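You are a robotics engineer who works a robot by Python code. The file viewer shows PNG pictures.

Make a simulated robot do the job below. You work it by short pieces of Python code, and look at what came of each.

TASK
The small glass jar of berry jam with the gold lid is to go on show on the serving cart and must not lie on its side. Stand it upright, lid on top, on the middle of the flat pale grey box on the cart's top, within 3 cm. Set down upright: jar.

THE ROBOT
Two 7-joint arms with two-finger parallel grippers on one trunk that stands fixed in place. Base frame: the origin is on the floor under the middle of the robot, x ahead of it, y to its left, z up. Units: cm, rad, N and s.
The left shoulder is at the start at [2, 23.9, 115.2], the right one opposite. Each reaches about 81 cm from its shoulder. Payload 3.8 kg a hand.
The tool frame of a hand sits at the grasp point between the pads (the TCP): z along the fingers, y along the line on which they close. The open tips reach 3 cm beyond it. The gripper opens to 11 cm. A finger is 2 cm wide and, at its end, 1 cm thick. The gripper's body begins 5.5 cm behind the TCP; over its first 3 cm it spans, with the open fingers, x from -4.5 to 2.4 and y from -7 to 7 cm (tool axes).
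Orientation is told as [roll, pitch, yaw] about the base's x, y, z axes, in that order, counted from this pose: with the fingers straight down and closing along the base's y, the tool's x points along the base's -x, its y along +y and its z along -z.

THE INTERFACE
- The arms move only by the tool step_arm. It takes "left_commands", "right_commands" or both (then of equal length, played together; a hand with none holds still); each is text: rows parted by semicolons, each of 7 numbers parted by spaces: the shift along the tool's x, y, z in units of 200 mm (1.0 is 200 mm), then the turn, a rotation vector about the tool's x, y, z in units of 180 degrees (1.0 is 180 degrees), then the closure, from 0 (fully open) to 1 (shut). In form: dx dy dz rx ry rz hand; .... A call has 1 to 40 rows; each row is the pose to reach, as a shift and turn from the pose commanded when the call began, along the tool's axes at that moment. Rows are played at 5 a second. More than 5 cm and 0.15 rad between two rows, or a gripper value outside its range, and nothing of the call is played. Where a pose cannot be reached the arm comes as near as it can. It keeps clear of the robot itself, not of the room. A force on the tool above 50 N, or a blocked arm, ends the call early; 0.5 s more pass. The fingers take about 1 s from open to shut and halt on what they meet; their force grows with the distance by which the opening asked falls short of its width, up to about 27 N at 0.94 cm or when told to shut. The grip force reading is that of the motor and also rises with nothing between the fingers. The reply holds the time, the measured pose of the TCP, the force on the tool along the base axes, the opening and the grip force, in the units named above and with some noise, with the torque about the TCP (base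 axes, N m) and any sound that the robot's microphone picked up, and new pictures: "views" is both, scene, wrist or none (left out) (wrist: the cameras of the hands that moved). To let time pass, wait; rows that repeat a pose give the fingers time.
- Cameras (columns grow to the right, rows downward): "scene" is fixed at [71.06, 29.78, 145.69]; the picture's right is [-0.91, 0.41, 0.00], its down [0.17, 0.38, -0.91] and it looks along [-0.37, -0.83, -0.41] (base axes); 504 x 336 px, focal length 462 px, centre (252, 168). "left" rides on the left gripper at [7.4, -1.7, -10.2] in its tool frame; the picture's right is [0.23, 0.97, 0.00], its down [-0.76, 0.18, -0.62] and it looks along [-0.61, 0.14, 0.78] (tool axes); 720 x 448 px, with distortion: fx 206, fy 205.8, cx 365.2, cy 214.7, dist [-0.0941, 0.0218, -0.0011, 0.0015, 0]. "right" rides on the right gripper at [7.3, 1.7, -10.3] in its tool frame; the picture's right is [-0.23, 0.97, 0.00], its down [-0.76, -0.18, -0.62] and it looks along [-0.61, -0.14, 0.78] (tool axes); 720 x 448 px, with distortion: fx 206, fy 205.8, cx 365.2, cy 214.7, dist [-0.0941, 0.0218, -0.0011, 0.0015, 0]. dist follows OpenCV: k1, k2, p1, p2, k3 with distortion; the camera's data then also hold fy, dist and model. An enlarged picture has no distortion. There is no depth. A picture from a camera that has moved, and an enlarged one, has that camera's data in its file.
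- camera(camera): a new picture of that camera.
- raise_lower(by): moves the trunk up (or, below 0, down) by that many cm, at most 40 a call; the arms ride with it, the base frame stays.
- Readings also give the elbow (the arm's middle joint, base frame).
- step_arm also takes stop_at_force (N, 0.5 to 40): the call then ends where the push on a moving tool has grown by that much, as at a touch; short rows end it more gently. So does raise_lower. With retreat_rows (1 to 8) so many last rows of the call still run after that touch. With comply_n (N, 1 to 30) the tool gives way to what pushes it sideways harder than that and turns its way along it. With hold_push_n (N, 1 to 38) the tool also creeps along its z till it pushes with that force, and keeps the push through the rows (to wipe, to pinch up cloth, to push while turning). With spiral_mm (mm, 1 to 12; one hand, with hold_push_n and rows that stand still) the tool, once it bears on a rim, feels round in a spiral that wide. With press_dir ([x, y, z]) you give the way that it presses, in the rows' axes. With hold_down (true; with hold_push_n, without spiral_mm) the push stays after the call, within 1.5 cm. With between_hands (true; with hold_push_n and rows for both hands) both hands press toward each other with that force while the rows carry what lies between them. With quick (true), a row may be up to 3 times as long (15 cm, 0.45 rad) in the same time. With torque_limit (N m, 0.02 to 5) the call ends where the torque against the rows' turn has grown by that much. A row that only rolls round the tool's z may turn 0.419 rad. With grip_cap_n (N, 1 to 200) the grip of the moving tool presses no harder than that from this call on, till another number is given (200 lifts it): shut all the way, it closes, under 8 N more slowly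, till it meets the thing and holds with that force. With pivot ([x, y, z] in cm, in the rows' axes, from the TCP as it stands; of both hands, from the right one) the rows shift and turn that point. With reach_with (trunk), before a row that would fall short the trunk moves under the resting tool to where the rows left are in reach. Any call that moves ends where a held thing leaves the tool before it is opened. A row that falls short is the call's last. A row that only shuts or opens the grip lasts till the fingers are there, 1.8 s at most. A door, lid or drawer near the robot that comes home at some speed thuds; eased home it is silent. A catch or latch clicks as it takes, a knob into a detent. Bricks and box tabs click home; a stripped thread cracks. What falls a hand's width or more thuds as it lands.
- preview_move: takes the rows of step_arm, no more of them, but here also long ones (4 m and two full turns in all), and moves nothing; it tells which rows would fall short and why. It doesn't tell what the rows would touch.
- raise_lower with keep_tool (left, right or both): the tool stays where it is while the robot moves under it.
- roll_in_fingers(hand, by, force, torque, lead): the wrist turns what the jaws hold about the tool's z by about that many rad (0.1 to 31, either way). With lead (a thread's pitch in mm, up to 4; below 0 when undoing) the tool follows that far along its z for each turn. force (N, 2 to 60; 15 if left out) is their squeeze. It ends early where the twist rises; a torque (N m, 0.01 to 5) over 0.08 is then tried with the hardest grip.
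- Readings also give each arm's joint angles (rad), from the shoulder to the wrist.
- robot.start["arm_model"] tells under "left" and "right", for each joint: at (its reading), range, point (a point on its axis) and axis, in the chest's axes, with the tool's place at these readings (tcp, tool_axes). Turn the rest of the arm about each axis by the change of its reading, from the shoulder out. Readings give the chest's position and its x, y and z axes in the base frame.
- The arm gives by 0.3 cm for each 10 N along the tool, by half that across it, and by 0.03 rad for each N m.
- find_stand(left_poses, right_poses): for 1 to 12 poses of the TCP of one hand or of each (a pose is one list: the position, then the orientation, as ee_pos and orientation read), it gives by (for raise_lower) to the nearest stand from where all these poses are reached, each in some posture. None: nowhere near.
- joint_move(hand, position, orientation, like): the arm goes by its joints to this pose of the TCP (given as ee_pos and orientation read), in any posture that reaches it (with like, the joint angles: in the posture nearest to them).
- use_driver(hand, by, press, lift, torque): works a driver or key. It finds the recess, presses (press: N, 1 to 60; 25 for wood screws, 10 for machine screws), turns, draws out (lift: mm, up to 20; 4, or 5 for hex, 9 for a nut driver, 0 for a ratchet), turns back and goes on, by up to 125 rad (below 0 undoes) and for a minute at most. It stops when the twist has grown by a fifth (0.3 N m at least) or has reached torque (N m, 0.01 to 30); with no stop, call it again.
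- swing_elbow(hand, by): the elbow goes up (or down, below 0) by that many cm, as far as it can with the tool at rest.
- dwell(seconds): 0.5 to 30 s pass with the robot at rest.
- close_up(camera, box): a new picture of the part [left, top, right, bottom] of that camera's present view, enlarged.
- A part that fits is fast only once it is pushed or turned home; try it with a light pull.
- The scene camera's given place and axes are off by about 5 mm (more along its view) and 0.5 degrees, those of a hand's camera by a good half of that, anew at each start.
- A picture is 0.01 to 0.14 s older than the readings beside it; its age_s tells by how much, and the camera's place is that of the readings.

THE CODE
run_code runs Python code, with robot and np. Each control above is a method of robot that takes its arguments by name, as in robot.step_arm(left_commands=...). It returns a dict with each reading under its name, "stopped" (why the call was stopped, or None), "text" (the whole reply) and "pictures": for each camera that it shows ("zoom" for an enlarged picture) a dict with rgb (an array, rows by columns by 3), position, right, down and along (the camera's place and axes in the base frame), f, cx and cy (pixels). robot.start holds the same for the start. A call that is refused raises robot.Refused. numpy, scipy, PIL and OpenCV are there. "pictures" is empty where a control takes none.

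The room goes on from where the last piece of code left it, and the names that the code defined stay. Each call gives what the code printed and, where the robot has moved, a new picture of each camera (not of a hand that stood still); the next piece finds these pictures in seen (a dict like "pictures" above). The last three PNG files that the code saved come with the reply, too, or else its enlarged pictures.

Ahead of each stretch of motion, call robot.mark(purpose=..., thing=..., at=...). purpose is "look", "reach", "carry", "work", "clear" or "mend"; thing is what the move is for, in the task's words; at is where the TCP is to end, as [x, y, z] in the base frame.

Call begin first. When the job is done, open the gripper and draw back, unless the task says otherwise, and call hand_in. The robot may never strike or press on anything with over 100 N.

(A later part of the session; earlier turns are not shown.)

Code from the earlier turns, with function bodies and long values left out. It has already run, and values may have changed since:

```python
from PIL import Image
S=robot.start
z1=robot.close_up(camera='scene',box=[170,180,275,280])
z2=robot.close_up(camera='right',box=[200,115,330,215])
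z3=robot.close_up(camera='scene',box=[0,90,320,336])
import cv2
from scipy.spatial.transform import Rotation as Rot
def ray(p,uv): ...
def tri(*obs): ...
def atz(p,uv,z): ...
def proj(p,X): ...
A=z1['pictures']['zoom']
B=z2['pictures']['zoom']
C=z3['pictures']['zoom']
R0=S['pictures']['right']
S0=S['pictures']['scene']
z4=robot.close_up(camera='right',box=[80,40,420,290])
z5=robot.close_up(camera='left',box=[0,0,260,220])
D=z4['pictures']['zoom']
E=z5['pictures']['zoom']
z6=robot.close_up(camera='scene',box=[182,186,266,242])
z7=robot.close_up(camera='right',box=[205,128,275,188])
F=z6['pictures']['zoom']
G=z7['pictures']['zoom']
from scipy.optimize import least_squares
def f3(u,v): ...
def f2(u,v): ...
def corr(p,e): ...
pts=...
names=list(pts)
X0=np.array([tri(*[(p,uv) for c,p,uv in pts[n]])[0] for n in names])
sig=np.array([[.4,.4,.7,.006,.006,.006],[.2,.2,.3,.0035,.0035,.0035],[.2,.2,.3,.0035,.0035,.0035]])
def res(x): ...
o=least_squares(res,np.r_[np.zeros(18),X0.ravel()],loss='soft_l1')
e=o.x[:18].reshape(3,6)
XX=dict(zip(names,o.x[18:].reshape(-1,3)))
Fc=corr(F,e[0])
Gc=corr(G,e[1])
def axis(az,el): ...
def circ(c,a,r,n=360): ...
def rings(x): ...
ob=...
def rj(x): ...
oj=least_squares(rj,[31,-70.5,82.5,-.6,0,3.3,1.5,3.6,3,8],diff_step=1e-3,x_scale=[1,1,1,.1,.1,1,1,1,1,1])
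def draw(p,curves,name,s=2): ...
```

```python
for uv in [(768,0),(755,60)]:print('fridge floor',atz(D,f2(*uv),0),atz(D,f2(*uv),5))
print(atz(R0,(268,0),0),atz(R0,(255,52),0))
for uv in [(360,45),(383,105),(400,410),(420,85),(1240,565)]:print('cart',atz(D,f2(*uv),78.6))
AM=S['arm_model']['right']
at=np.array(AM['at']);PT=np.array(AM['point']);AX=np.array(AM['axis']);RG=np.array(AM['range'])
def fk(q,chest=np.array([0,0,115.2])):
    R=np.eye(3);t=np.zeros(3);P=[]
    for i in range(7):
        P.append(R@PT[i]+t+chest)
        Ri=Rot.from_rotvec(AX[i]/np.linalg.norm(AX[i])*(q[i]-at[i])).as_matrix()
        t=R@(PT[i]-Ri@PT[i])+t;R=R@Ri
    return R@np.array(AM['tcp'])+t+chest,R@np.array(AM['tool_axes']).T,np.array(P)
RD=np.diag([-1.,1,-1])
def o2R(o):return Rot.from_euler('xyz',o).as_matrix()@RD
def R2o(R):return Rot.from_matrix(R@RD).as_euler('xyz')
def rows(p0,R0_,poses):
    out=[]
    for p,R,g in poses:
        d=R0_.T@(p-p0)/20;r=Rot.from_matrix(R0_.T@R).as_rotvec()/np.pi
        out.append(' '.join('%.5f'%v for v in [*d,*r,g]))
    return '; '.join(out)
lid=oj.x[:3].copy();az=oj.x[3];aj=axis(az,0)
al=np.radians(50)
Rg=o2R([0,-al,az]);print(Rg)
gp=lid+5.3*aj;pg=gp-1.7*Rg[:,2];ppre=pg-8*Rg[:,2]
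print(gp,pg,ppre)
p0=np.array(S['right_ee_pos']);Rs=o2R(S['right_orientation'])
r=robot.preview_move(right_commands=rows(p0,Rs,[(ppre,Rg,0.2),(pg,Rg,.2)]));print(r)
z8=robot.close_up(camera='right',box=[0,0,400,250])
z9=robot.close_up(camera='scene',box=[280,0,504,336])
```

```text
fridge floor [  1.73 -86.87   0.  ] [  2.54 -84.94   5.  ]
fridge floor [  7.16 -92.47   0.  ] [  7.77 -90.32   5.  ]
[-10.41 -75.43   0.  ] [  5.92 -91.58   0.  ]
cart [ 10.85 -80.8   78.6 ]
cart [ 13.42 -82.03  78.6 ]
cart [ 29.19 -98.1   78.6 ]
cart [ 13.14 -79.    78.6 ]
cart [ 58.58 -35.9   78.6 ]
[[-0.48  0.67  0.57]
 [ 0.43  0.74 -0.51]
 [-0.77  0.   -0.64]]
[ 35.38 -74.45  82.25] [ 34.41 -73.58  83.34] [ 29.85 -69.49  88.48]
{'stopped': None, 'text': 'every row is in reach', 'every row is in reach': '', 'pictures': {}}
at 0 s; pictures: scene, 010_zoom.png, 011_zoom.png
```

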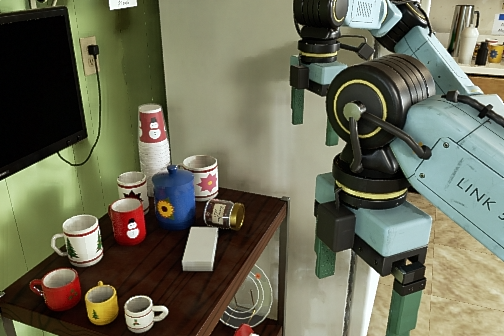

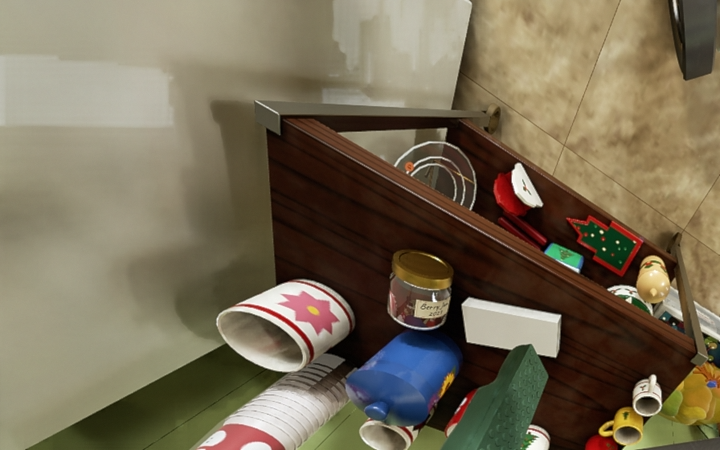

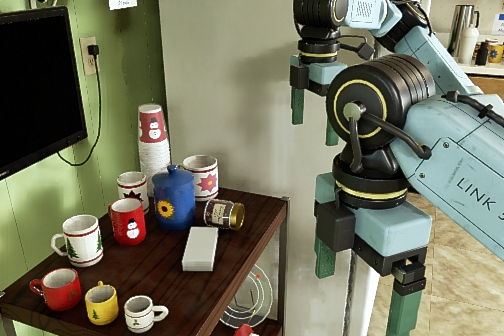

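```python
box=np.mean([XX[k] for k in ('fr','fl','nr','nl')],0);print(box)
def ss(t):t=np.clip(t,0,1);return t*t*(3-2*t)
def line(pa,Ra,pb,Rb,n,ga,gb):
    rv=Rot.from_matrix(Ra.T@Rb).as_rotvec()
    return [(pa+(pb-pa)*s,Ra@Rot.from_rotvec(rv*s).as_matrix(),ga+(gb-ga)*s) for s in ss(np.arange(1,n+1)/n)]
def ik(q,p,R,w=0.0):
    def f(x):
        pp,RR,_=fk(x);return np.r_[(pp-p),20*Rot.from_matrix(RR@R.T).as_rotvec(),0.3*(x-q),w*(x-RG.mean(1))]
    o=least_squares(f,np.clip(q,RG[:,0]+.011,RG[:,1]-.011),bounds=(RG[:,0]+.01,RG[:,1]-.01));return o.x,np.linalg.norm(o.fun[:6])
def carry(gp,Rg,off,end,dyaw,n=30,zc=94):
    P=[]
    for t in np.arange(1,n+1)/n:
        s=ss((t-.12)/.83);sp=ss((t-.12)/.83);sx=ss((t-.15)/.75)
        R=Rot.from_rotvec([0,0,dyaw*s]).as_matrix()@Rot.from_rotvec(Rg[:,1]*np.pi/2*sp).as_matrix()@Rg
        c=gp+(end-gp)*sx
        c[2]=gp[2]+(zc-gp[2])*ss(t/.35)+(end[2]-zc)*ss((t-.6)/.4)
        P.append((c-R@off,R,1.0))
    return P
off=np.array([0,0,1.7])
reach=line(p0,Rs,ppre,Rg,20,0,.2)+line(ppre,Rg,pg,Rg,4,.2,.2)
q=np.array(S['right_joint angles'])
for i,(p,R,g) in enumerate(reach):
    q,er=ik(q,p,R,.05)
    if i%4==3:print(q,round(er,2),fk(q)[2][3])
qg=q
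for dy in (-120,-90,70,90,110,130):
    P=carry(gp,Rg,off,box+[0,0,3.8],np.radians(dy));q=qg;print('dyaw',dy,P[-1][1]@Rg.T@aj)
    for i,(p,R,g) in enumerate(P):
        q,er=ik(q,p,R,.05)
        if i%6==5:print(q,round(er,2),fk(q)[2][3],fk(q)[2][5])
    print(robot.preview_move(right_commands=rows(p0,Rs,[(ppre,Rg,0.2),(pg,Rg,.2)]+P))['text'])
```

```text
[ 44.67 -64.5   81.38]
[ 0.21  2.02  0.2   2.04  2.09 -1.66  0.57] 0.0 [  1.83 -52.66 130.04]
[ 0.68  2.03 -0.52  2.17  1.75 -1.33  0.6 ] 0.0 [ -4.12 -53.47 126.85]
[ 0.76  2.09 -1.06  2.15  1.26 -0.8   0.86] 0.0 [ -6.51 -53.1  126.26]
[ 0.92  1.97 -1.49  1.97  0.62 -0.57  1.39] 0.0 [ -5.58 -54.78 121.24]
[ 1.04  1.89 -1.69  1.84  0.31 -0.52  1.69] 0.0 [ -4.56 -55.41 118.59]
[ 0.99  1.66 -1.71  1.5   0.26 -0.39  1.78] 0.0 [  1.93 -56.26 114.74]
dyaw -120 [-0. -0. -1.]
[ 0.87  1.77 -1.4   1.61  0.71 -0.53  1.35] 0.0 [ -0.38 -56.07 117.85] [ 24.68 -63.5  103.31]
[ 0.96  1.52 -1.01  1.39  1.13 -1.34  1.2 ] 0.0 [  6.21 -55.97 114.18] [ 35.22 -63.11 112.57]
[ 1.14  1.16 -0.73  0.74  1.23 -1.74  1.51] 0.0 [ 16.28 -52.65 111.07] [ 40.54 -69.78 114.61]
[ 0.46  1.27 -0.28  1.    1.71 -1.28  2.12] 0.01 [  9.1  -54.48 107.34] [ 34.52 -70.25 107.1 ]
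[ 0.1   1.24 -0.06  1.12  1.79 -0.98  2.23] 0.0 [  6.05 -54.31 104.89] [ 32.03 -68.63 101.03]
every row is in reach
dyaw -90 [-0. -0. -1.]
[ 0.87  1.77 -1.4   1.61  0.72 -0.52  1.34] 0.0 [ -0.43 -56.06 117.92] [ 24.53 -63.65 103.31]
[ 0.93  1.56 -1.01  1.41  1.18 -1.26  1.07] 0.0 [  5.15 -56.11 114.83] [ 34.03 -63.55 112.57]
[ 1.2   1.13 -0.78  0.68  1.2  -1.76  1.16] 0.0 [ 17.31 -52.17 111.46] [ 41.15 -69.96 114.61]
[ 1.22  0.98 -0.44  0.18  1.26 -1.67  1.29] 0.05 [ 20.82 -49.91 111.14] [ 37.99 -74.07 107.11]
[ 1.02  0.96 -0.17  0.19  1.29 -1.58  1.33] 0.09 [ 19.56 -50.09 107.88] [ 35.73 -74.31 101.06]
right hand would fall short: row 24, 31 (row 24: the arm is stretched; short by 0.7 cm and 0.052 rad; the last pose is in reach with the trunk moved by -5.0 cm; with reach_with the robot looks for a place from which the rows are in reach)
dyaw 70 [ 0.  0. -1.]
[ 0.83  1.79 -1.39  1.59  0.76 -0.43  1.26] 0.01 [ -0.63 -56.   118.37] [ 23.79 -64.48 103.31]
[ 0.83  1.68 -1.02  1.34  1.63 -0.96  0.11] 0.0 [  2.38 -56.21 116.96] [ 29.41 -68.25 112.58]
[ 1.28  1.1  -0.93  0.68  1.15 -1.78 -0.52] 0.01 [ 18.49 -51.57 112.02] [ 43.38 -67.95 114.6 ]
[ 1.37  0.69 -1.08  0.19  0.73 -1.77 -0.95] 1.74 [ 28.29 -42.36 111.21] [ 52.59 -59.41 107.54]
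[ 1.26  0.63 -1.03  0.19  0.59 -1.71 -0.98] 2.61 [ 28.78 -40.73 108.3 ] [ 53.52 -56.28 101.93]
right hand would fall short: row 23, 24, 25, 26, 27, 28, 29, 30, 31, 32 (row 23: the arm is stretched; short by 1.2 cm and 0.105 rad; no clear posture reaches the last pose from here; it does with the tool turned by [-0.349, -0.192, 0.332] rad about the base axes; with reach_with the robot looks for a place from which the rows are in reach)
dyaw 90 [ 0.  0. -1.]
[ 0.82  1.79 -1.38  1.59  0.77 -0.41  1.25] 0.01 [ -0.64 -55.99 118.43] [ 23.7  -64.58 103.31]
[ 0.84  1.67 -1.03  1.31  1.7  -0.96 -0.04] 0.0 [  2.43 -56.22 116.87] [ 29.11 -69.03 112.58]
[ 1.27  1.12 -0.95  0.72  1.16 -1.77 -0.71] 0.0 [ 17.99 -51.85 111.97] [ 43.33 -67.53 114.6 ]
[ 1.28  0.81 -1.11  0.51  0.76 -1.8  -1.09] 0.0 [ 25.56 -45.38 109.57] [ 52.64 -57.82 107.09]
[ 1.18  0.73 -1.07  0.48  0.6  -1.72 -1.14] 0.0 [ 26.4  -43.35 106.58] [ 53.56 -54.58 101.03]
every row is in reach
dyaw 110 [ 0.  0. -1.]
[ 0.81  1.79 -1.38  1.59  0.78 -0.4   1.24] 0.01 [ -0.65 -55.99 118.49] [ 23.61 -64.69 103.31]
[ 0.86  1.67 -1.04  1.28  1.76 -0.97 -0.19] 0.0 [  2.58 -56.22 116.67] [ 28.89 -69.85 112.58]
[ 1.26  1.14 -0.97  0.77  1.18 -1.75 -0.9 ] 0.0 [ 17.42 -52.17 111.96] [ 43.19 -67.13 114.6 ]
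[ 1.17  1.   -1.11  0.93  0.81 -1.77 -1.18] 0.0 [ 20.73 -49.5  108.73] [ 49.97 -55.54 107.09]
[ 1.04  0.97 -1.1   1.01  0.66 -1.69 -1.2 ] 0.0 [ 20.3  -48.94 105.94] [ 49.63 -52.14 101.03]
every row is in reach
dyaw 130 [-0.  0. -1.]
[ 0.8   1.79 -1.38  1.59  0.78 -0.39  1.22] 0.01 [ -0.65 -55.98 118.56] [ 23.52 -64.8  103.31]
[ 0.89  1.65 -1.06  1.24  1.82 -0.99 -0.33] 0.0 [  2.83 -56.23 116.4 ] [ 28.74 -70.68 112.58]
[ 1.25  1.16 -0.99  0.81  1.2  -1.73 -1.08] 0.0 [ 16.8 -52.5 112. ] [ 42.96 -66.77 114.6 ]
[ 1.1   1.13 -1.11  1.19  0.83 -1.66 -1.33] 0.0 [ 16.96 -51.93 109.03] [ 46.72 -54.22 107.09]
[ 0.95  1.13 -1.11  1.3   0.67 -1.54 -1.34] 0.0 [ 15.79 -51.98 106.88] [ 45.11 -51.19 101.03]
every row is in reach
at 0 s; pictures: scene
```

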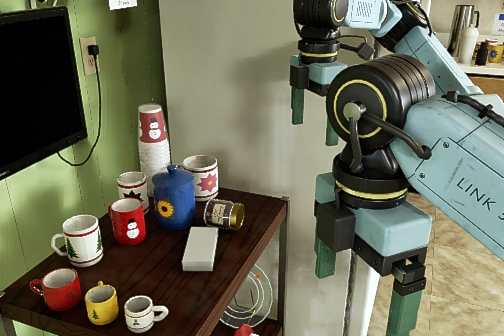

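```python
ppre=pg-9*Rg[:,2]
n=18
ctrl=ppre-7*Rg[:,2]
rv=Rot.from_matrix(Rs.T@Rg).as_rotvec()
tt=np.linspace(0,1,400)[:,None];cv=(1-tt)**2*p0+2*tt*(1-tt)*ctrl+tt**2*ppre
L=np.r_[0,np.cumsum(np.linalg.norm(np.diff(cv,axis=0),axis=1))];L/=L[-1]
g0=0.18
P=[(np.array([np.interp(s,L,cv[:,k]) for k in range(3)]),Rs@Rot.from_rotvec(rv*s).as_matrix(),g0*s) for s in ss(np.arange(1,n+1)/n)]
cmd=rows(p0,Rs,P)
pv=robot.preview_move(right_commands=cmd)['text'];print(pv)
if pv.startswith('every'):
    robot.mark(purpose='reach',thing='jar of berry jam',at=[float(v) for v in pg])
    r=robot.step_arm(right_commands=cmd);print(r['text']);print(ppre,R2o(Rg))
    H=robot.close_up(camera='scene',box=[170,140,320,270])['pictures']['zoom']
```

```text
every row is in reach
clock: 4.2
left_ee_pos: [47.26, -0.45, 116.48]
left_orientation: [0.0, 0.0, 0.002]
left_ft_force: [0.6, 0.0, 0.1]
left_wrist_torque: [0.0, -0.01, 0.03]
left_finger_gap: 11.01
left_gripper_force: 0.1
left_joint angles: [1.77, 0.052, -1.185, 1.152, 1.6, -2.011, 1.147]
left_elbow: [33.52, 22.95, 122.84]
right_ee_pos: [29.39, -68.97, 89.05]
right_orientation: [0.001, -0.877, -0.732]
right_ft_force: [-0.2, -0.1, -0.1]
right_wrist_torque: [-0.03, -0.02, 0.0]
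right_finger_gap: 8.92
right_gripper_force: 0.0
right_joint angles: [1.227, 1.927, -1.806, 1.876, 0.37, -0.56, 1.559]
right_elbow: [-6.27, -55.16, 117.19]
right joints allow a turn about the tool's z of: [2.793, -6.283]
trunk travel left (down, up): [-24.9, 32.1]
chest position: [0.01, -0.0, 115.1]
chest axes: [[1.0, 0.0, 0.0], [0.0, 1.0, 0.0], [0.0, 0.0, 1.0]]
[ 29.28 -68.98  89.13] [ 0.   -0.87 -0.73]
at 4 s; pictures: scene, right, 022_zoom.png
```

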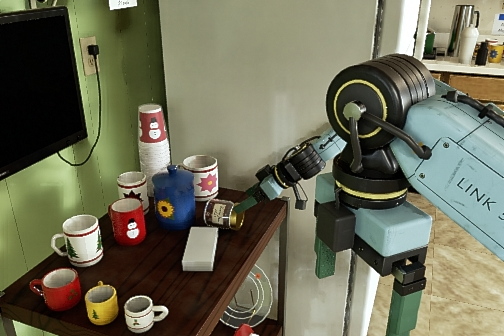

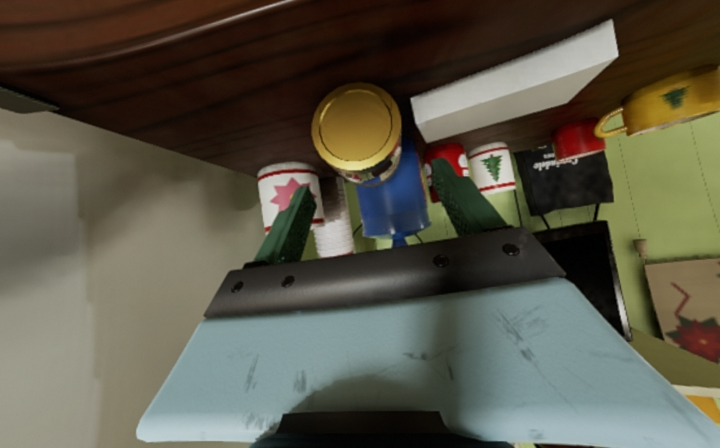

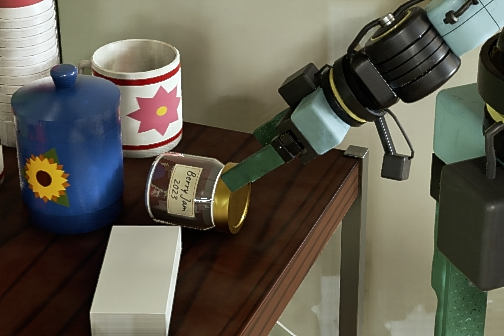

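```python
rpre=r
W=robot.close_up(camera='right',box=[255,70,515,235])['pictures']['zoom']
H2=robot.close_up(camera='scene',box=[195,175,285,235])['pictures']['zoom']
pm=np.array(r['right_ee_pos']);Rm=o2R(r['right_orientation'])
def tips(p,R,gap):
    o=[]
    for s in (1,-1):
        o.append(p+np.array([[1,s*gap/2,-3],[1,s*gap/2,3],[1,s*(gap/2+1),3],[-1,s*(gap/2+1),3],[-1,s*gap/2,3],[1,s*gap/2,3],[-1,s*gap/2,3],[-1,s*gap/2,-3]])@R.T)
    return o
bx=[np.array([XX[k] for k in ('frb','fr','fl','nl','nr','fr')])]
draw(corr(W,e[1]),list(rings(oj.x).values())+bx+tips(pm,Rm,8.92),'a.png')
Image.fromarray(W['rgb']).resize((1440,900),Image.LANCZOS).save('b.png')
draw(corr(H2,e[0]),tips(pm,Rm,8.92),'c.png',3)
```

```text
at 4 s; pictures: a.png, b.png, c.png
```

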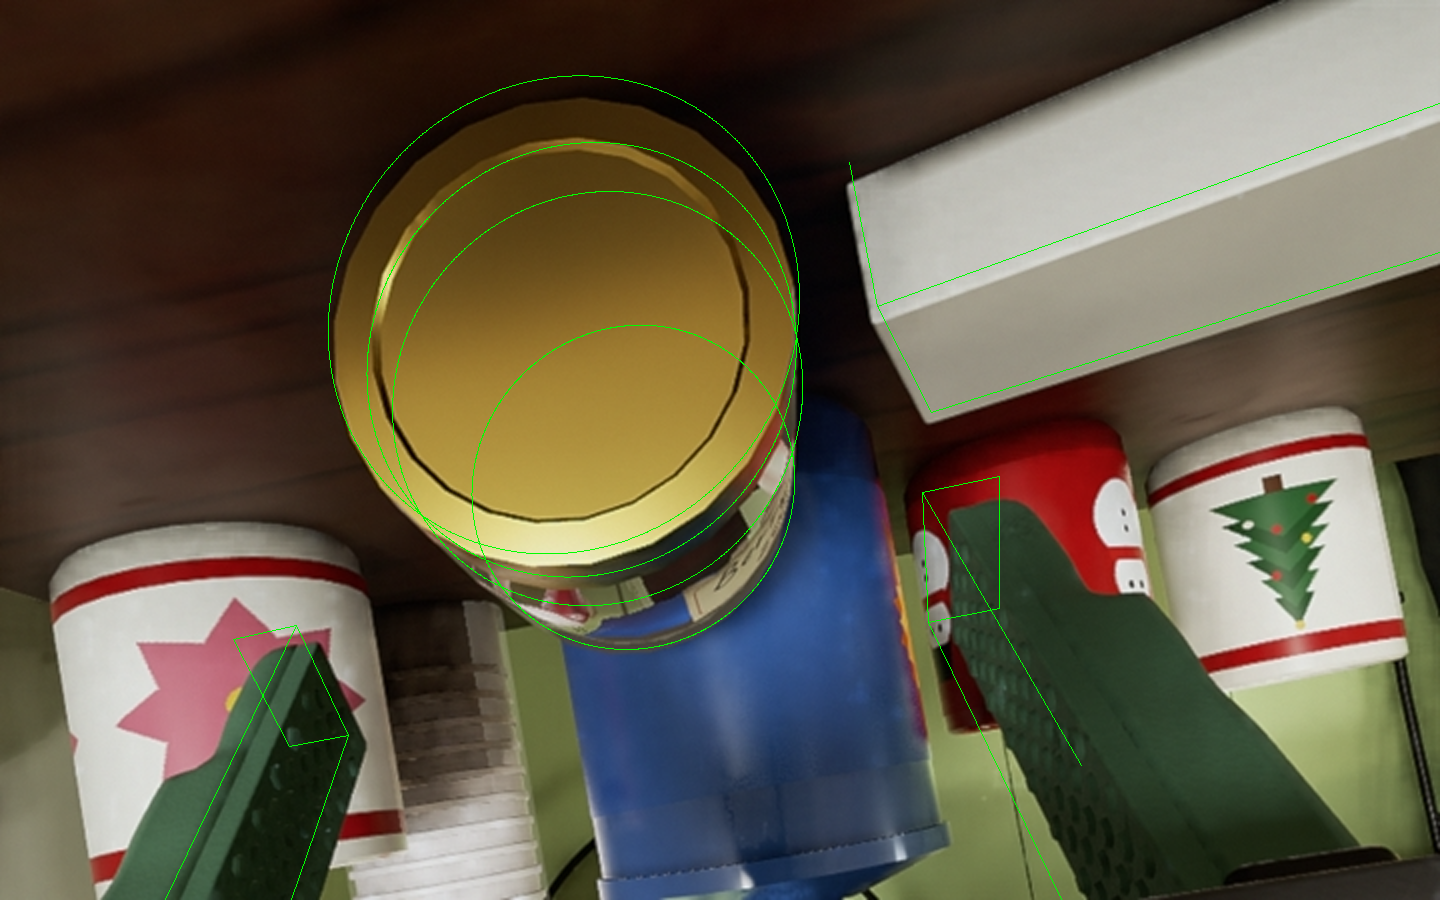

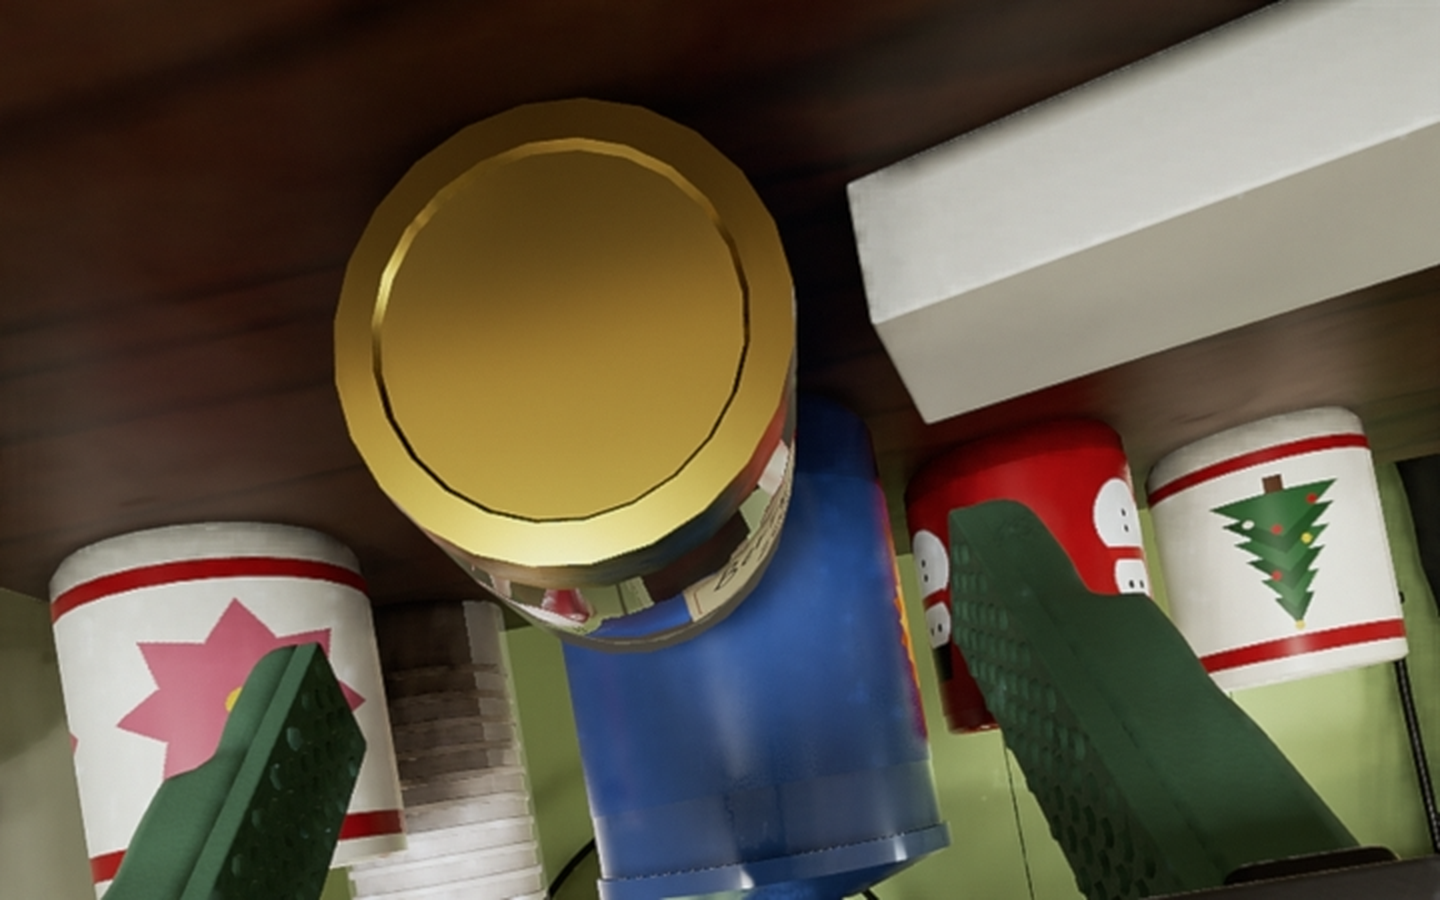

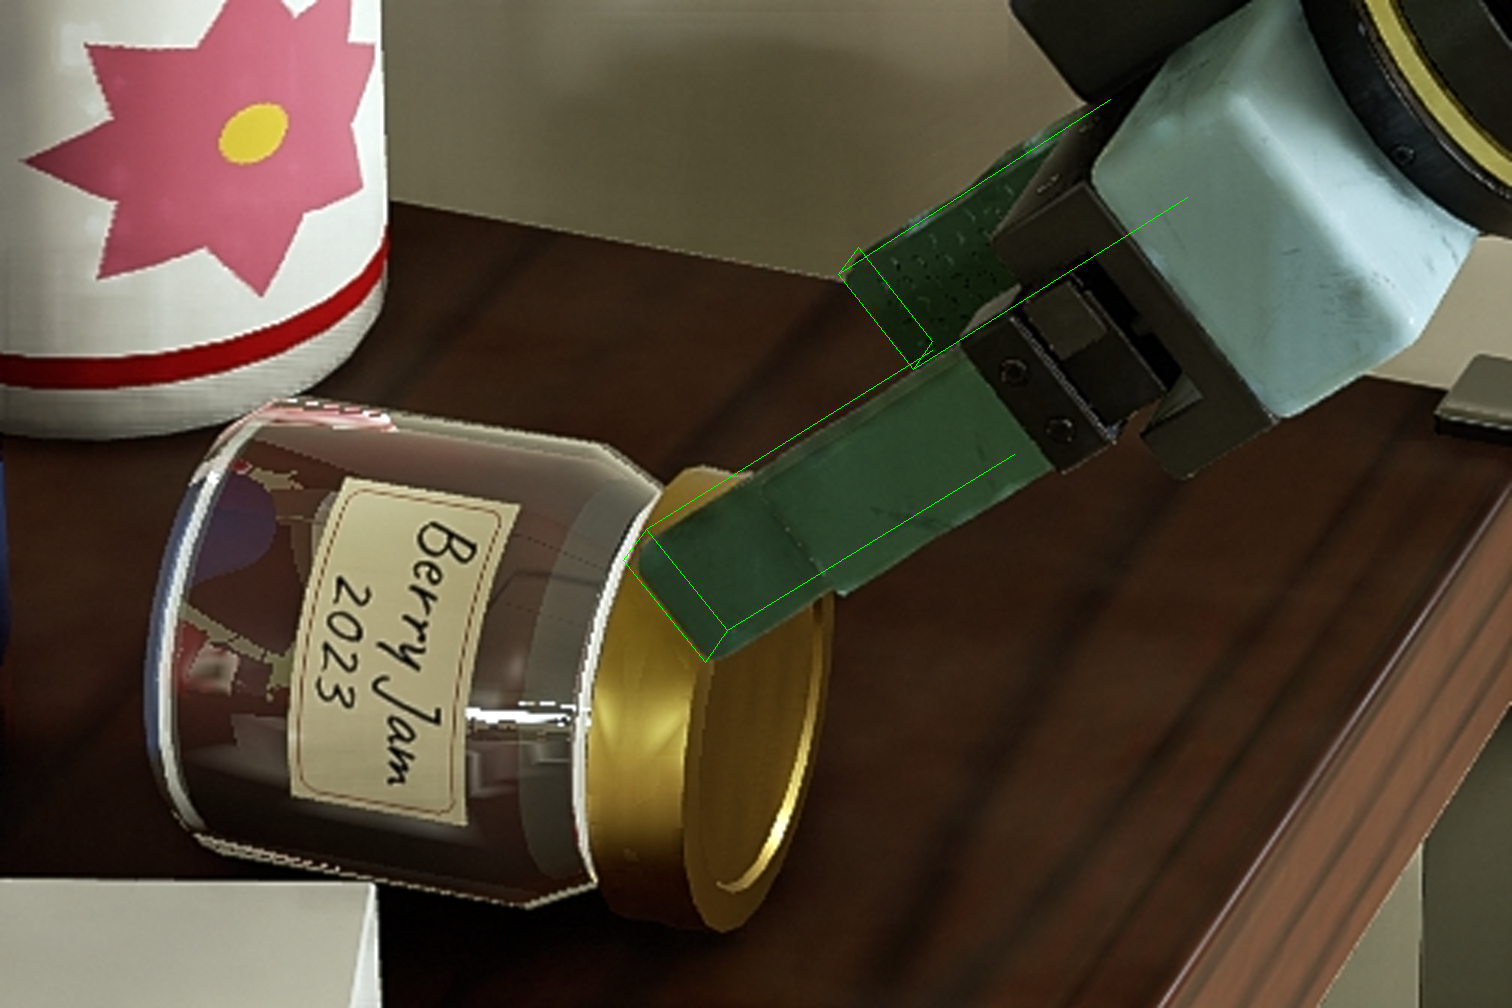

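```python
R1=seen['right']
pts['fr'].append((1,W,f2(872,323)));pts['fl'].append((1,W,f2(926,423)));pts['frb'].append((1,W,f2(847,185)))
pts['nr'].append((1,R1,(618,56)));pts['nl'].append((1,R1,(567,102)));pts['nrb'].append((1,R1,(612,19)))
pts['l1'].append((1,W,f2(683,591)));pts['l2'].append((1,W,f2(693,623)))
known=[(1,W,f2(950,509),[1,4.46,3]),(1,W,f2(951,637),[-1,4.46,3]),(1,W,f2(318,640),[1,-4.46,3]),(1,W,f2(369,748),[-1,-4.46,3]),
(0,H2,f3(838,277),[-1,-4.46,3]),(0,H2,f3(708,666),[1,5.46,3]),(0,H2,f3(633,566),[-1,5.46,3])]
def res2(x):
    e=x[:18].reshape(3,6);r=list(res(x))
    for c,p,uv,t in known:r+=list((proj(corr(p,e[c]),pm+Rm@np.array(t))[0]-uv)/3)
    return np.array(r)
o2=least_squares(res2,o.x,loss='soft_l1')
e=o2.x[:18].reshape(3,6);XX=dict(zip(names,o2.x[18:].reshape(-1,3)))
print(e/sig);print(np.abs(o2.fun[18:]).max(),o2.fun[-14:])
for n in names:print(n,XX[n])
Fc=corr(F,e[0]);Gc=corr(G,e[1]);Wc=corr(W,e[1])
ob=[(Fc if i<4 else Gc,k,u) for i,(p,k,u) in enumerate(ob[:8])]+[(Wc,'top',[f2(*q) for q in [(585,97),(444,136),(335,325),(380,485),(540,566),(700,519),(795,340),(745,178)]]),(Wc,'bt',[f2(630,652),f2(740,600)])]
oj=least_squares(rj,oj.x,diff_step=1e-3,x_scale=[1,1,1,.1,.1,1,1,1,1,1])
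print(oj.x,np.degrees(oj.x[3:5]),np.round(oj.fun,1))
lid=oj.x[:3].copy();az=oj.x[3];aj=axis(az,0);nj=axis(az+np.pi/2,0)
for k in ('fr','fl','l1','l2'):print(k,(XX[k]-lid)@aj,(XX[k]-lid)@nj,(XX[k]-lid)[2])
print('tcp',(pm-lid)@aj,(pm-lid)@nj,(pm-lid)[2])
draw(Wc,list(rings(oj.x).values())+[np.array([XX[k] for k in ('frb','fr','fl','nl','nr','fr')])]+tips(pm,Rm,8.92),'a.png')
draw(Fc,list(rings(oj.x).values())+[circ(lid+9.0*axis(*oj.x[3:5]),aj,3.45)],'b.png')
```

```text
[[-1.66 -0.29  0.15  0.18 -1.    0.64]
 [-1.69 -1.27 -0.78 -0.63  0.22 -1.4 ]
 [ 0.1  -0.14  0.02  0.28  0.09  0.14]]
1.1038197854708567 [-0.74  0.09 -0.3  -0.06  0.83 -0.36  0.58 -0.39  0.59  0.29  0.38  0.1
 -0.32 -0.03]
fr [ 38.37 -70.31  81.16]
fl [ 44.67 -73.23  81.17]
frb [ 38.38 -70.31  78.41]
nr [ 44.7  -56.76  81.14]
nl [ 50.9  -59.66  81.16]
nrb [ 44.64 -56.77  78.44]
l1 [ 34.77 -73.02  85.72]
l2 [ 37.01 -75.01  85.77]
wm [ 63.54 -46.06  83.46]
ym [ 70.06 -51.46  84.17]
cups [  46.52 -103.38  105.83]
tag [ 19.27 -86.47  48.15]
flower [ 33.3  -90.55  84.2 ]
[ 31.34 -71.36  82.1   -0.74  -0.     3.65   1.61   3.8    3.41   8.67] [-42.15  -0.07] [0.1 0.8 1.2 0.  1.  1.6 0.8 0.7 0.6 0.2 0.4 0.3 0.6 0.6 1.  1.2 0.2 1.4
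 0.1 1.3 3.4 0.8 0.5 0.7 0.2 0.3 0.1 0.4 0.2 0.2 0.5 1.5 0.8 0.7 0.8 2.3
 0.8 0.6 0.9 1.5]
fr 4.50441965989817 5.501127286079394 -0.9438920700766857
fl 11.13210415538154 7.556203173248652 -0.9353463520239274
l1 3.6523813459902055 1.0744506056261092 3.621906333492376
l2 6.647039250869117 1.102490361297386 3.6652397041584095
tcp -3.0547596966345476 0.4648857168619841 6.9473514757370936
at 4 s; pictures: a.png, b.png
```

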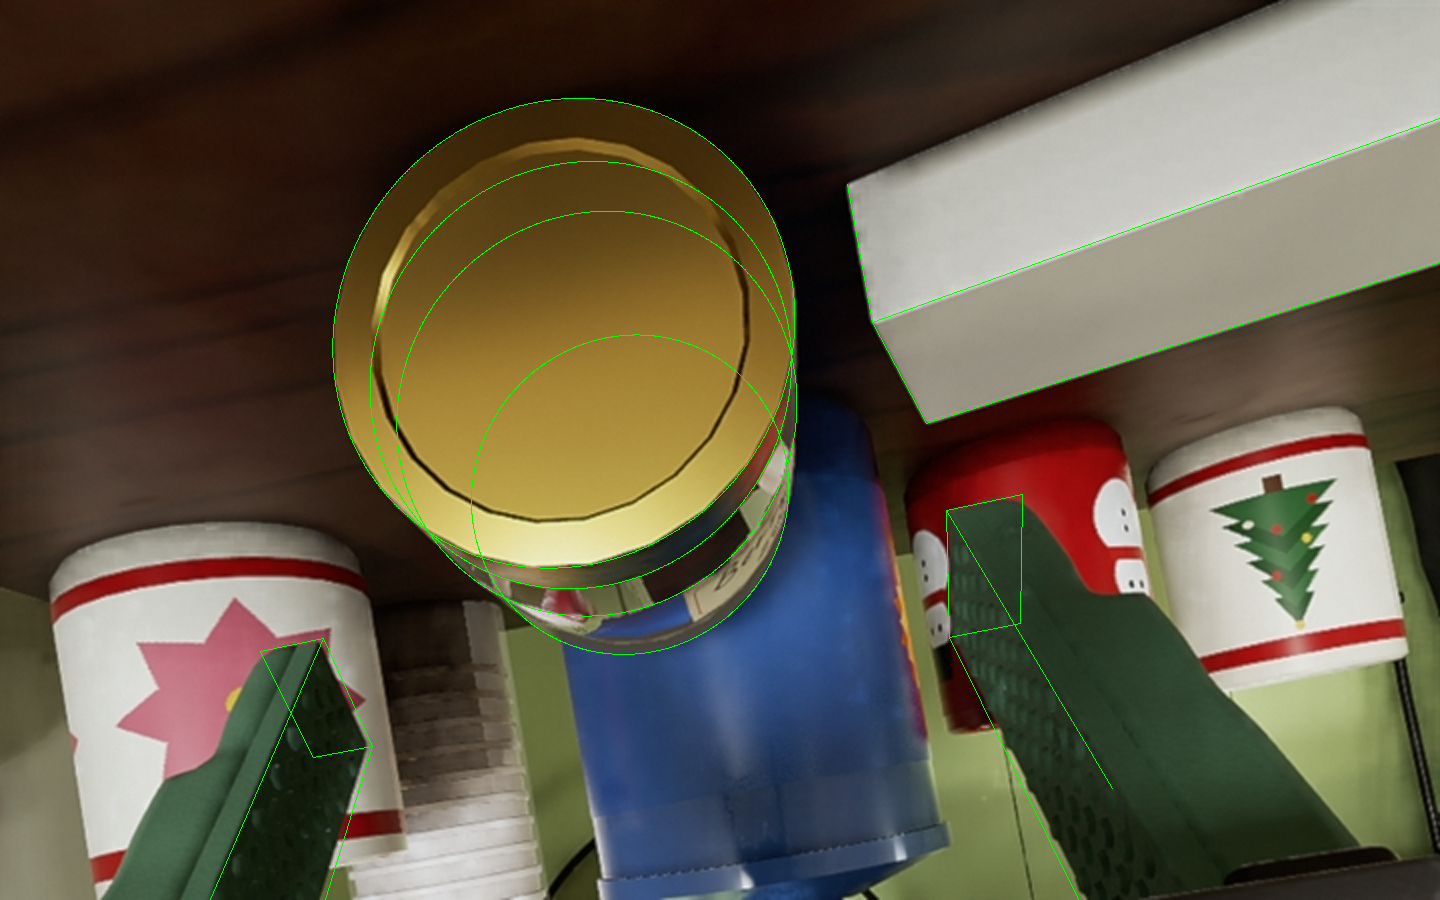

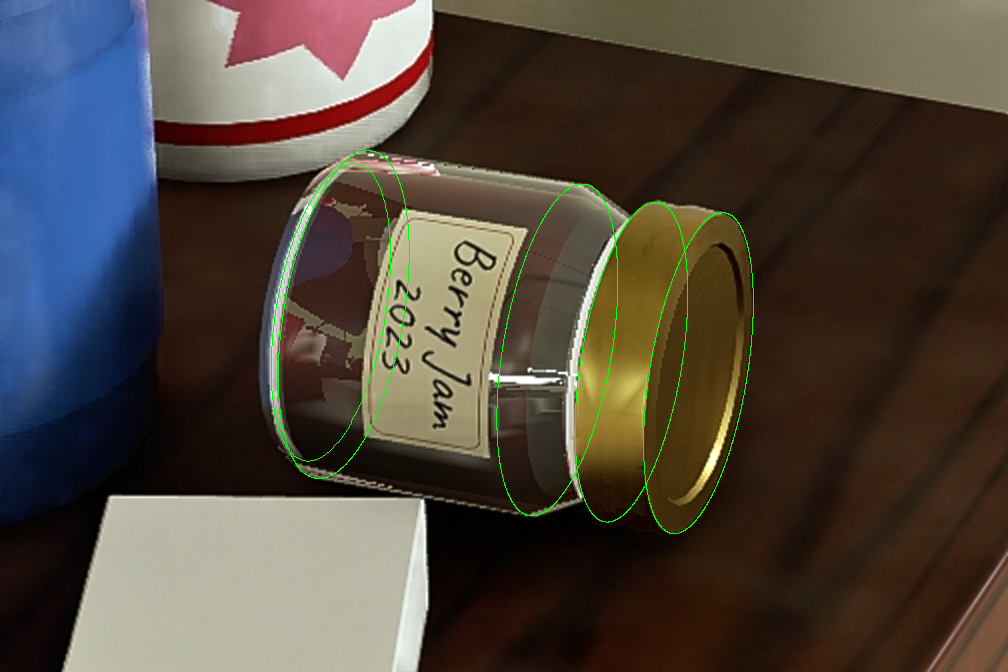

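```python
Rc=Rg.copy();pc=ppre.copy()
Rg=o2R([0,-al,az]);off=np.array([0,0,1.8])
gp=lid+5.2*aj-0.06*nj;pg=gp-Rg@off
P=[];n=10
d=pg-pc;dz=(d@Rg[:,2])*Rg[:,2];dl=d-dz
for t in np.arange(1,n+1)/n:
    P.append((pc+dz*ss(t)+dl*ss(t/.4),Rg,0.217))
robot.mark(purpose='reach',thing='jar of berry jam',at=[float(v) for v in pg])
r=robot.step_arm(right_commands=rows(pc,Rc,P),stop_at_force=6)
def show(r):print({k:r[k] for k in r if k.startswith('right') or k in('stopped','clock') or 'sound' in k})
show(r);print(pg)
if not r['stopped'] and np.linalg.norm(np.array(r['right_ee_pos'])-pg)<0.35:
    pc,Rc=pg.copy(),Rg.copy()
    r=robot.step_arm(right_commands='0 0 0 0 0 0 1');print(r['text'])
H=robot.close_up(camera='scene',box=[180,170,300,250])['pictures']['zoom']
```

```text
{'stopped': None, 'clock': 8.4, 'right_ee_pos': [34.18, -74.08, 83.29], 'right_orientation': [0.001, -0.877, -0.732], 'right_ft_force': [0.3, -0.9, 0.8], 'right_wrist_torque': [0.02, -0.02, -0.01], 'right_finger_gap': 8.59, 'right_gripper_force': 0.1, 'right_joint angles': [1.241, 1.66, -1.946, 1.478, 0.276, -0.382, 1.737], 'right_elbow': [1.46, -56.41, 114.35], "right joints allow a turn about the tool's z of": [1.571, -4.887]}
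[ 34.14 -73.97  83.26]
clock: 9.4
left_ee_pos: [47.26, -0.46, 116.48]
left_orientation: [0.0, 0.0, 0.002]
left_ft_force: [0.9, 0.6, 0.2]
left_mean force: [-0.09, 0.29, -0.06]
left_wrist_torque: [0.0, 0.01, -0.02]
left_finger_gap: 11.01
left_gripper_force: 0.1
left_joint angles: [1.77, 0.052, -1.185, 1.152, 1.6, -2.011, 1.147]
left_elbow: [33.52, 22.95, 122.84]
right_ee_pos: [34.26, -74.01, 83.19]
right_orientation: [0.0, -0.878, -0.739]
right_ft_force: [-0.4, 0.2, 0.0]
right_mean force: [-0.01, -0.1, -0.04]
right_wrist_torque: [-0.01, 0.02, 0.0]
right_finger_gap: 7.35
right_gripper_force: 27.3
right_joint angles: [1.241, 1.658, -1.944, 1.482, 0.278, -0.393, 1.738]
right_elbow: [1.51, -56.06, 114.14]
right joints allow a turn about the tool's z of: [1.571, -4.887]
trunk travel left (down, up): [-24.9, 32.1]
chest position: [0.01, -0.0, 115.1]
chest axes: [[1.0, 0.0, 0.0], [0.0, 1.0, 0.0], [0.0, 0.0, 1.0]]
at 9 s; pictures: scene, right, 028_zoom.png
```

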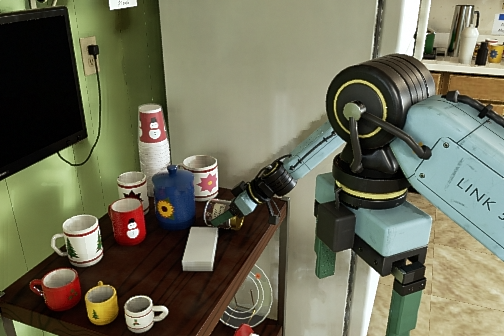

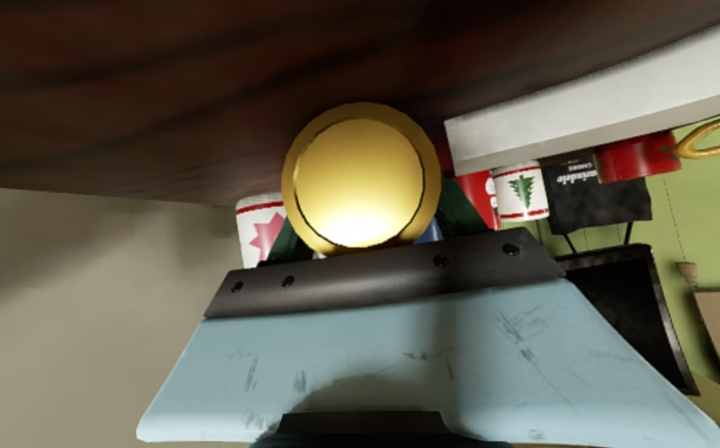

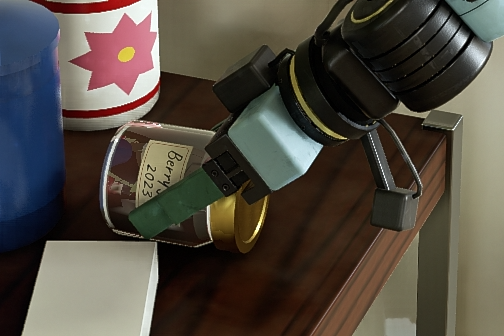

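```python
grip_img=seen['right'];rgrip=r
box=np.mean([XX[k] for k in ('fr','fl','nr','nl')],0);print(box)
end=box+[0,0,4.2+1.6]
P=carry(gp,Rg,off,end,np.radians(-120),n=36,zc=91)
body=np.array([[x,y,z] for x in np.linspace(-4.5,2.4,4) for y in np.linspace(-7,7,8) for z in (-5.5,-8.5,-11)]+[[x,y,z] for x in(6,10) for y in (0,4) for z in(-9,-13)]+[[x,y,z] for x in(-5,5) for y in (-5,5) for z in(-14,-19,-24)])
jar=(np.vstack([circ(lid+s*aj,aj,3.8,24) for s in (0,4,9.4)])-pg)@Rg
obs={'canister':([46.1,-82.3],6,97),'poins':([34.3,-95.5],6,90),'cups':([46.5,-103.4],5,107),'red':([59.2,-77.5],4.6,89.5)}
def clear(Q,c,rad,top):
    dr=np.linalg.norm(Q[:,:2]-c,axis=1)-rad;dz=Q[:,2]-top
    return np.where((dr>0)&(dz>0),np.hypot(dr,dz),np.maximum(dr,dz)).min()
cl={k:min(clear(np.vstack([body,jar])@R.T+p,*v) for p,R,g in P) for k,v in obs.items()};print(cl)
print('canister',np.array([clear(np.vstack([body,jar])@R.T+p,*obs['canister']) for p,R,g in P]))
print('jar low',np.array([(jar@R.T+p)[:,2].min() for p,R,g in P]))
mr=max(Rot.from_matrix(a[1].T@b[1]).magnitude() for a,b in zip(P,P[1:]));print(mr)
cmd=rows(pc,Rc,P);pv=robot.preview_move(right_commands=cmd)['text'];print(pv)
if pv.startswith('every') and min(cl.values())>1.5 and mr<.15:
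    robot.mark(purpose='carry',thing='jar of berry jam',at=[float(v) for v in P[-1][0]-[0,0,1.6]])
    r=robot.step_arm(right_commands=cmd);print(r['text']);pc,Rc=P[-1][:2];print(pc,R2o(Rc))
    H=robot.close_up(camera='scene',box=[155,195,275,275])['pictures']['zoom']
```

```text
[ 44.66 -64.99  81.16]
{'canister': np.float64(0.14271668033144724), 'poins': np.float64(9.076851286585422), 'cups': np.float64(20.301817897031125), 'red': np.float64(10.707176765987963)}
canister [2.89 2.89 2.89 2.89 2.87 2.8  2.67 2.5  2.31 2.1  1.9  1.72 1.59 1.52
 1.51 1.58 1.73 1.97 2.3  1.66 1.13 0.67 0.14 0.14 0.52 1.06 1.68 2.31
 2.84 3.26 3.59 3.78 3.89 3.94 3.94 3.94]
jar low [78.47 78.91 79.58 80.43 81.39 82.38 83.35 84.25 85.03 85.65 86.05 86.2
 86.08 85.9  85.74 85.6  85.49 85.4  85.36 85.34 85.36 85.41 85.39 85.31
 85.17 84.99 84.77 84.52 84.25 83.97 83.69 83.43 83.18 82.97 82.81 82.76]
0.13132065256210876
every row is in reach
at 9 s; pictures: scene
```

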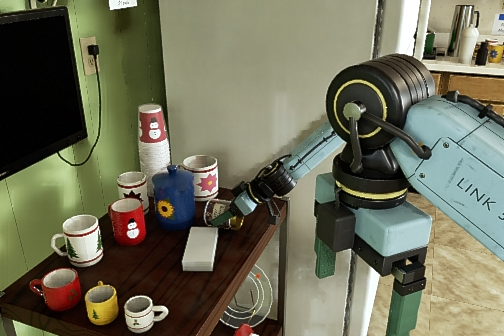

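```python
def carry2(dyaw,n,zc,ctrl):
    P=[]
    for t in np.arange(1,n+1)/n:
        s=ss((t-.12)/.85);sx=ss((t-.08)/.87)
        R=Rot.from_rotvec([0,0,dyaw*s]).as_matrix()@Rot.from_rotvec(Rg[:,1]*np.pi/2*s).as_matrix()@Rg
        c=(1-sx)**2*gp+2*sx*(1-sx)*np.r_[ctrl,0]+sx**2*end
        c[2]=gp[2]+(zc-gp[2])*ss(t/.35)+(end[2]-zc)*ss((t-.62)/.38)
        P.append((c-R@off,R,1.0))
    return P
P=carry2(np.radians(-125),36,92,[35,-64.5])
cl={k:min(clear(np.vstack([body,jar])@R.T+p,*v) for p,R,g in P) for k,v in obs.items()};print(cl)
print('jar low',np.array([(jar@R.T+p)[:,2].min() for p,R,g in P]))
mr=max(Rot.from_matrix(a[1].T@b[1]).magnitude() for a,b in zip(P,P[1:]));print(mr)
cmd=rows(pc,Rc,P);pv=robot.preview_move(right_commands=cmd)['text'];print(pv)
if pv.startswith('every') and min(cl.values())>2 and mr<.15:
    robot.mark(purpose='carry',thing='jar of berry jam',at=[float(v) for v in P[-1][0]-[0,0,1.6]])
    r=robot.step_arm(right_commands=cmd);print(r['text']);pc,Rc=P[-1][:2];print(pc,R2o(Rc))
    H=robot.close_up(camera='scene',box=[150,195,270,275])['pictures']['zoom']
```

```text
{'canister': np.float64(2.887364811189096), 'poins': np.float64(9.081645615578301), 'cups': np.float64(20.301817897031125), 'red': np.float64(10.739493730125453)}
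jar low [78.49 78.98 79.73 80.67 81.74 82.85 83.94 84.96 85.85 86.56 87.04 87.23
 87.11 86.94 86.78 86.64 86.52 86.43 86.37 86.34 86.35 86.39 86.42 86.35
 86.17 85.92 85.6  85.23 84.84 84.43 84.03 83.65 83.31 83.03 82.83 82.76]
0.13170380488297254
every row is in reach
clock: 16.8
left_ee_pos: [47.29, -0.5, 116.47]
left_orientation: [0.0, 0.0, 0.002]
left_ft_force: [0.1, -0.2, 0.0]
left_wrist_torque: [-0.01, -0.02, 0.03]
left_finger_gap: 11.01
left_gripper_force: 0.0
left_joint angles: [1.77, 0.052, -1.185, 1.154, 1.6, -2.011, 1.147]
left_elbow: [33.52, 22.95, 122.84]
right_ee_pos: [43.56, -65.4, 88.25]
right_orientation: [0.001, 0.696, -2.914]
right_ft_force: [-0.6, -0.7, -4.0]
right_wrist_torque: [0.0, 0.07, -0.03]
right_finger_gap: 7.34
right_gripper_force: 26.8
right_joint angles: [1.07, 1.511, -1.454, 1.189, 2.274, -0.679, 2.206]
right_elbow: [6.4, -55.79, 113.32]
right joints allow a turn about the tool's z of: [0.698, -5.236]
trunk travel left (down, up): [-24.9, 32.1]
chest position: [0.03, -0.04, 115.12]
chest axes: [[1.0, 0.0, -0.0002], [0.0, 1.0, 0.0004], [0.0002, -0.0004, 1.0]]
[ 43.53 -65.25  88.33] [ 0.    0.7  -2.92]
at 17 s; pictures: scene, right, 034_zoom.png
```

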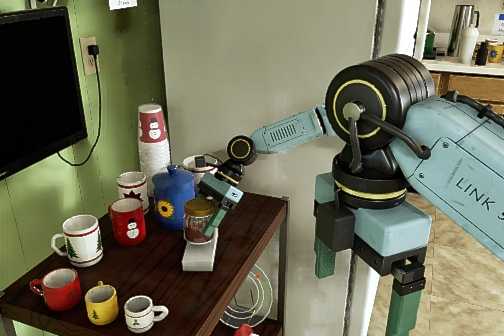

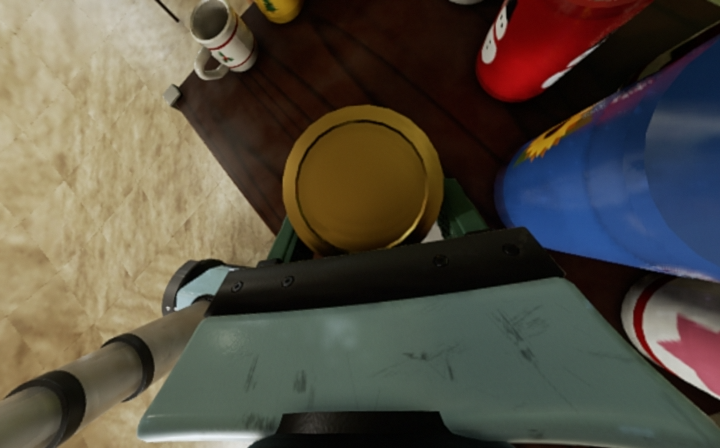

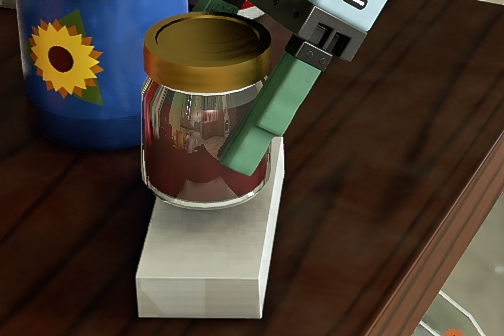

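```python
pm=np.array(r['right_ee_pos']);Rm=o2R(r['right_orientation'])
pgm=np.array(rgrip['right_ee_pos']);Rgm=o2R(rgrip['right_orientation'])
rr=[((c-pgm)@Rgm)@Rm.T+pm for c in rings(oj.x).values()]
bx=[np.array([XX[k] for k in ('frb','fr','fl','nl','nr','fr')])]
W2=robot.close_up(camera='right',box=[235,95,495,260])['pictures']['zoom']
draw(corr(H,e[0]),rr+bx,'a.png',3);draw(corr(W2,e[1]),rr[:1],'b.png')
draw(corr(grip_img,e[1]),list(rings(oj.x).values())[:1],'c.png')
print([c.mean(0) for c in rr])
```

```text
[array([ 44.6 , -65.14,  92.19]), array([ 44.61, -65.15,  90.58]), array([ 44.62, -65.15,  88.78]), array([ 44.65, -65.17,  83.52])]
at 17 s; pictures: a.png, b.png, c.png
```

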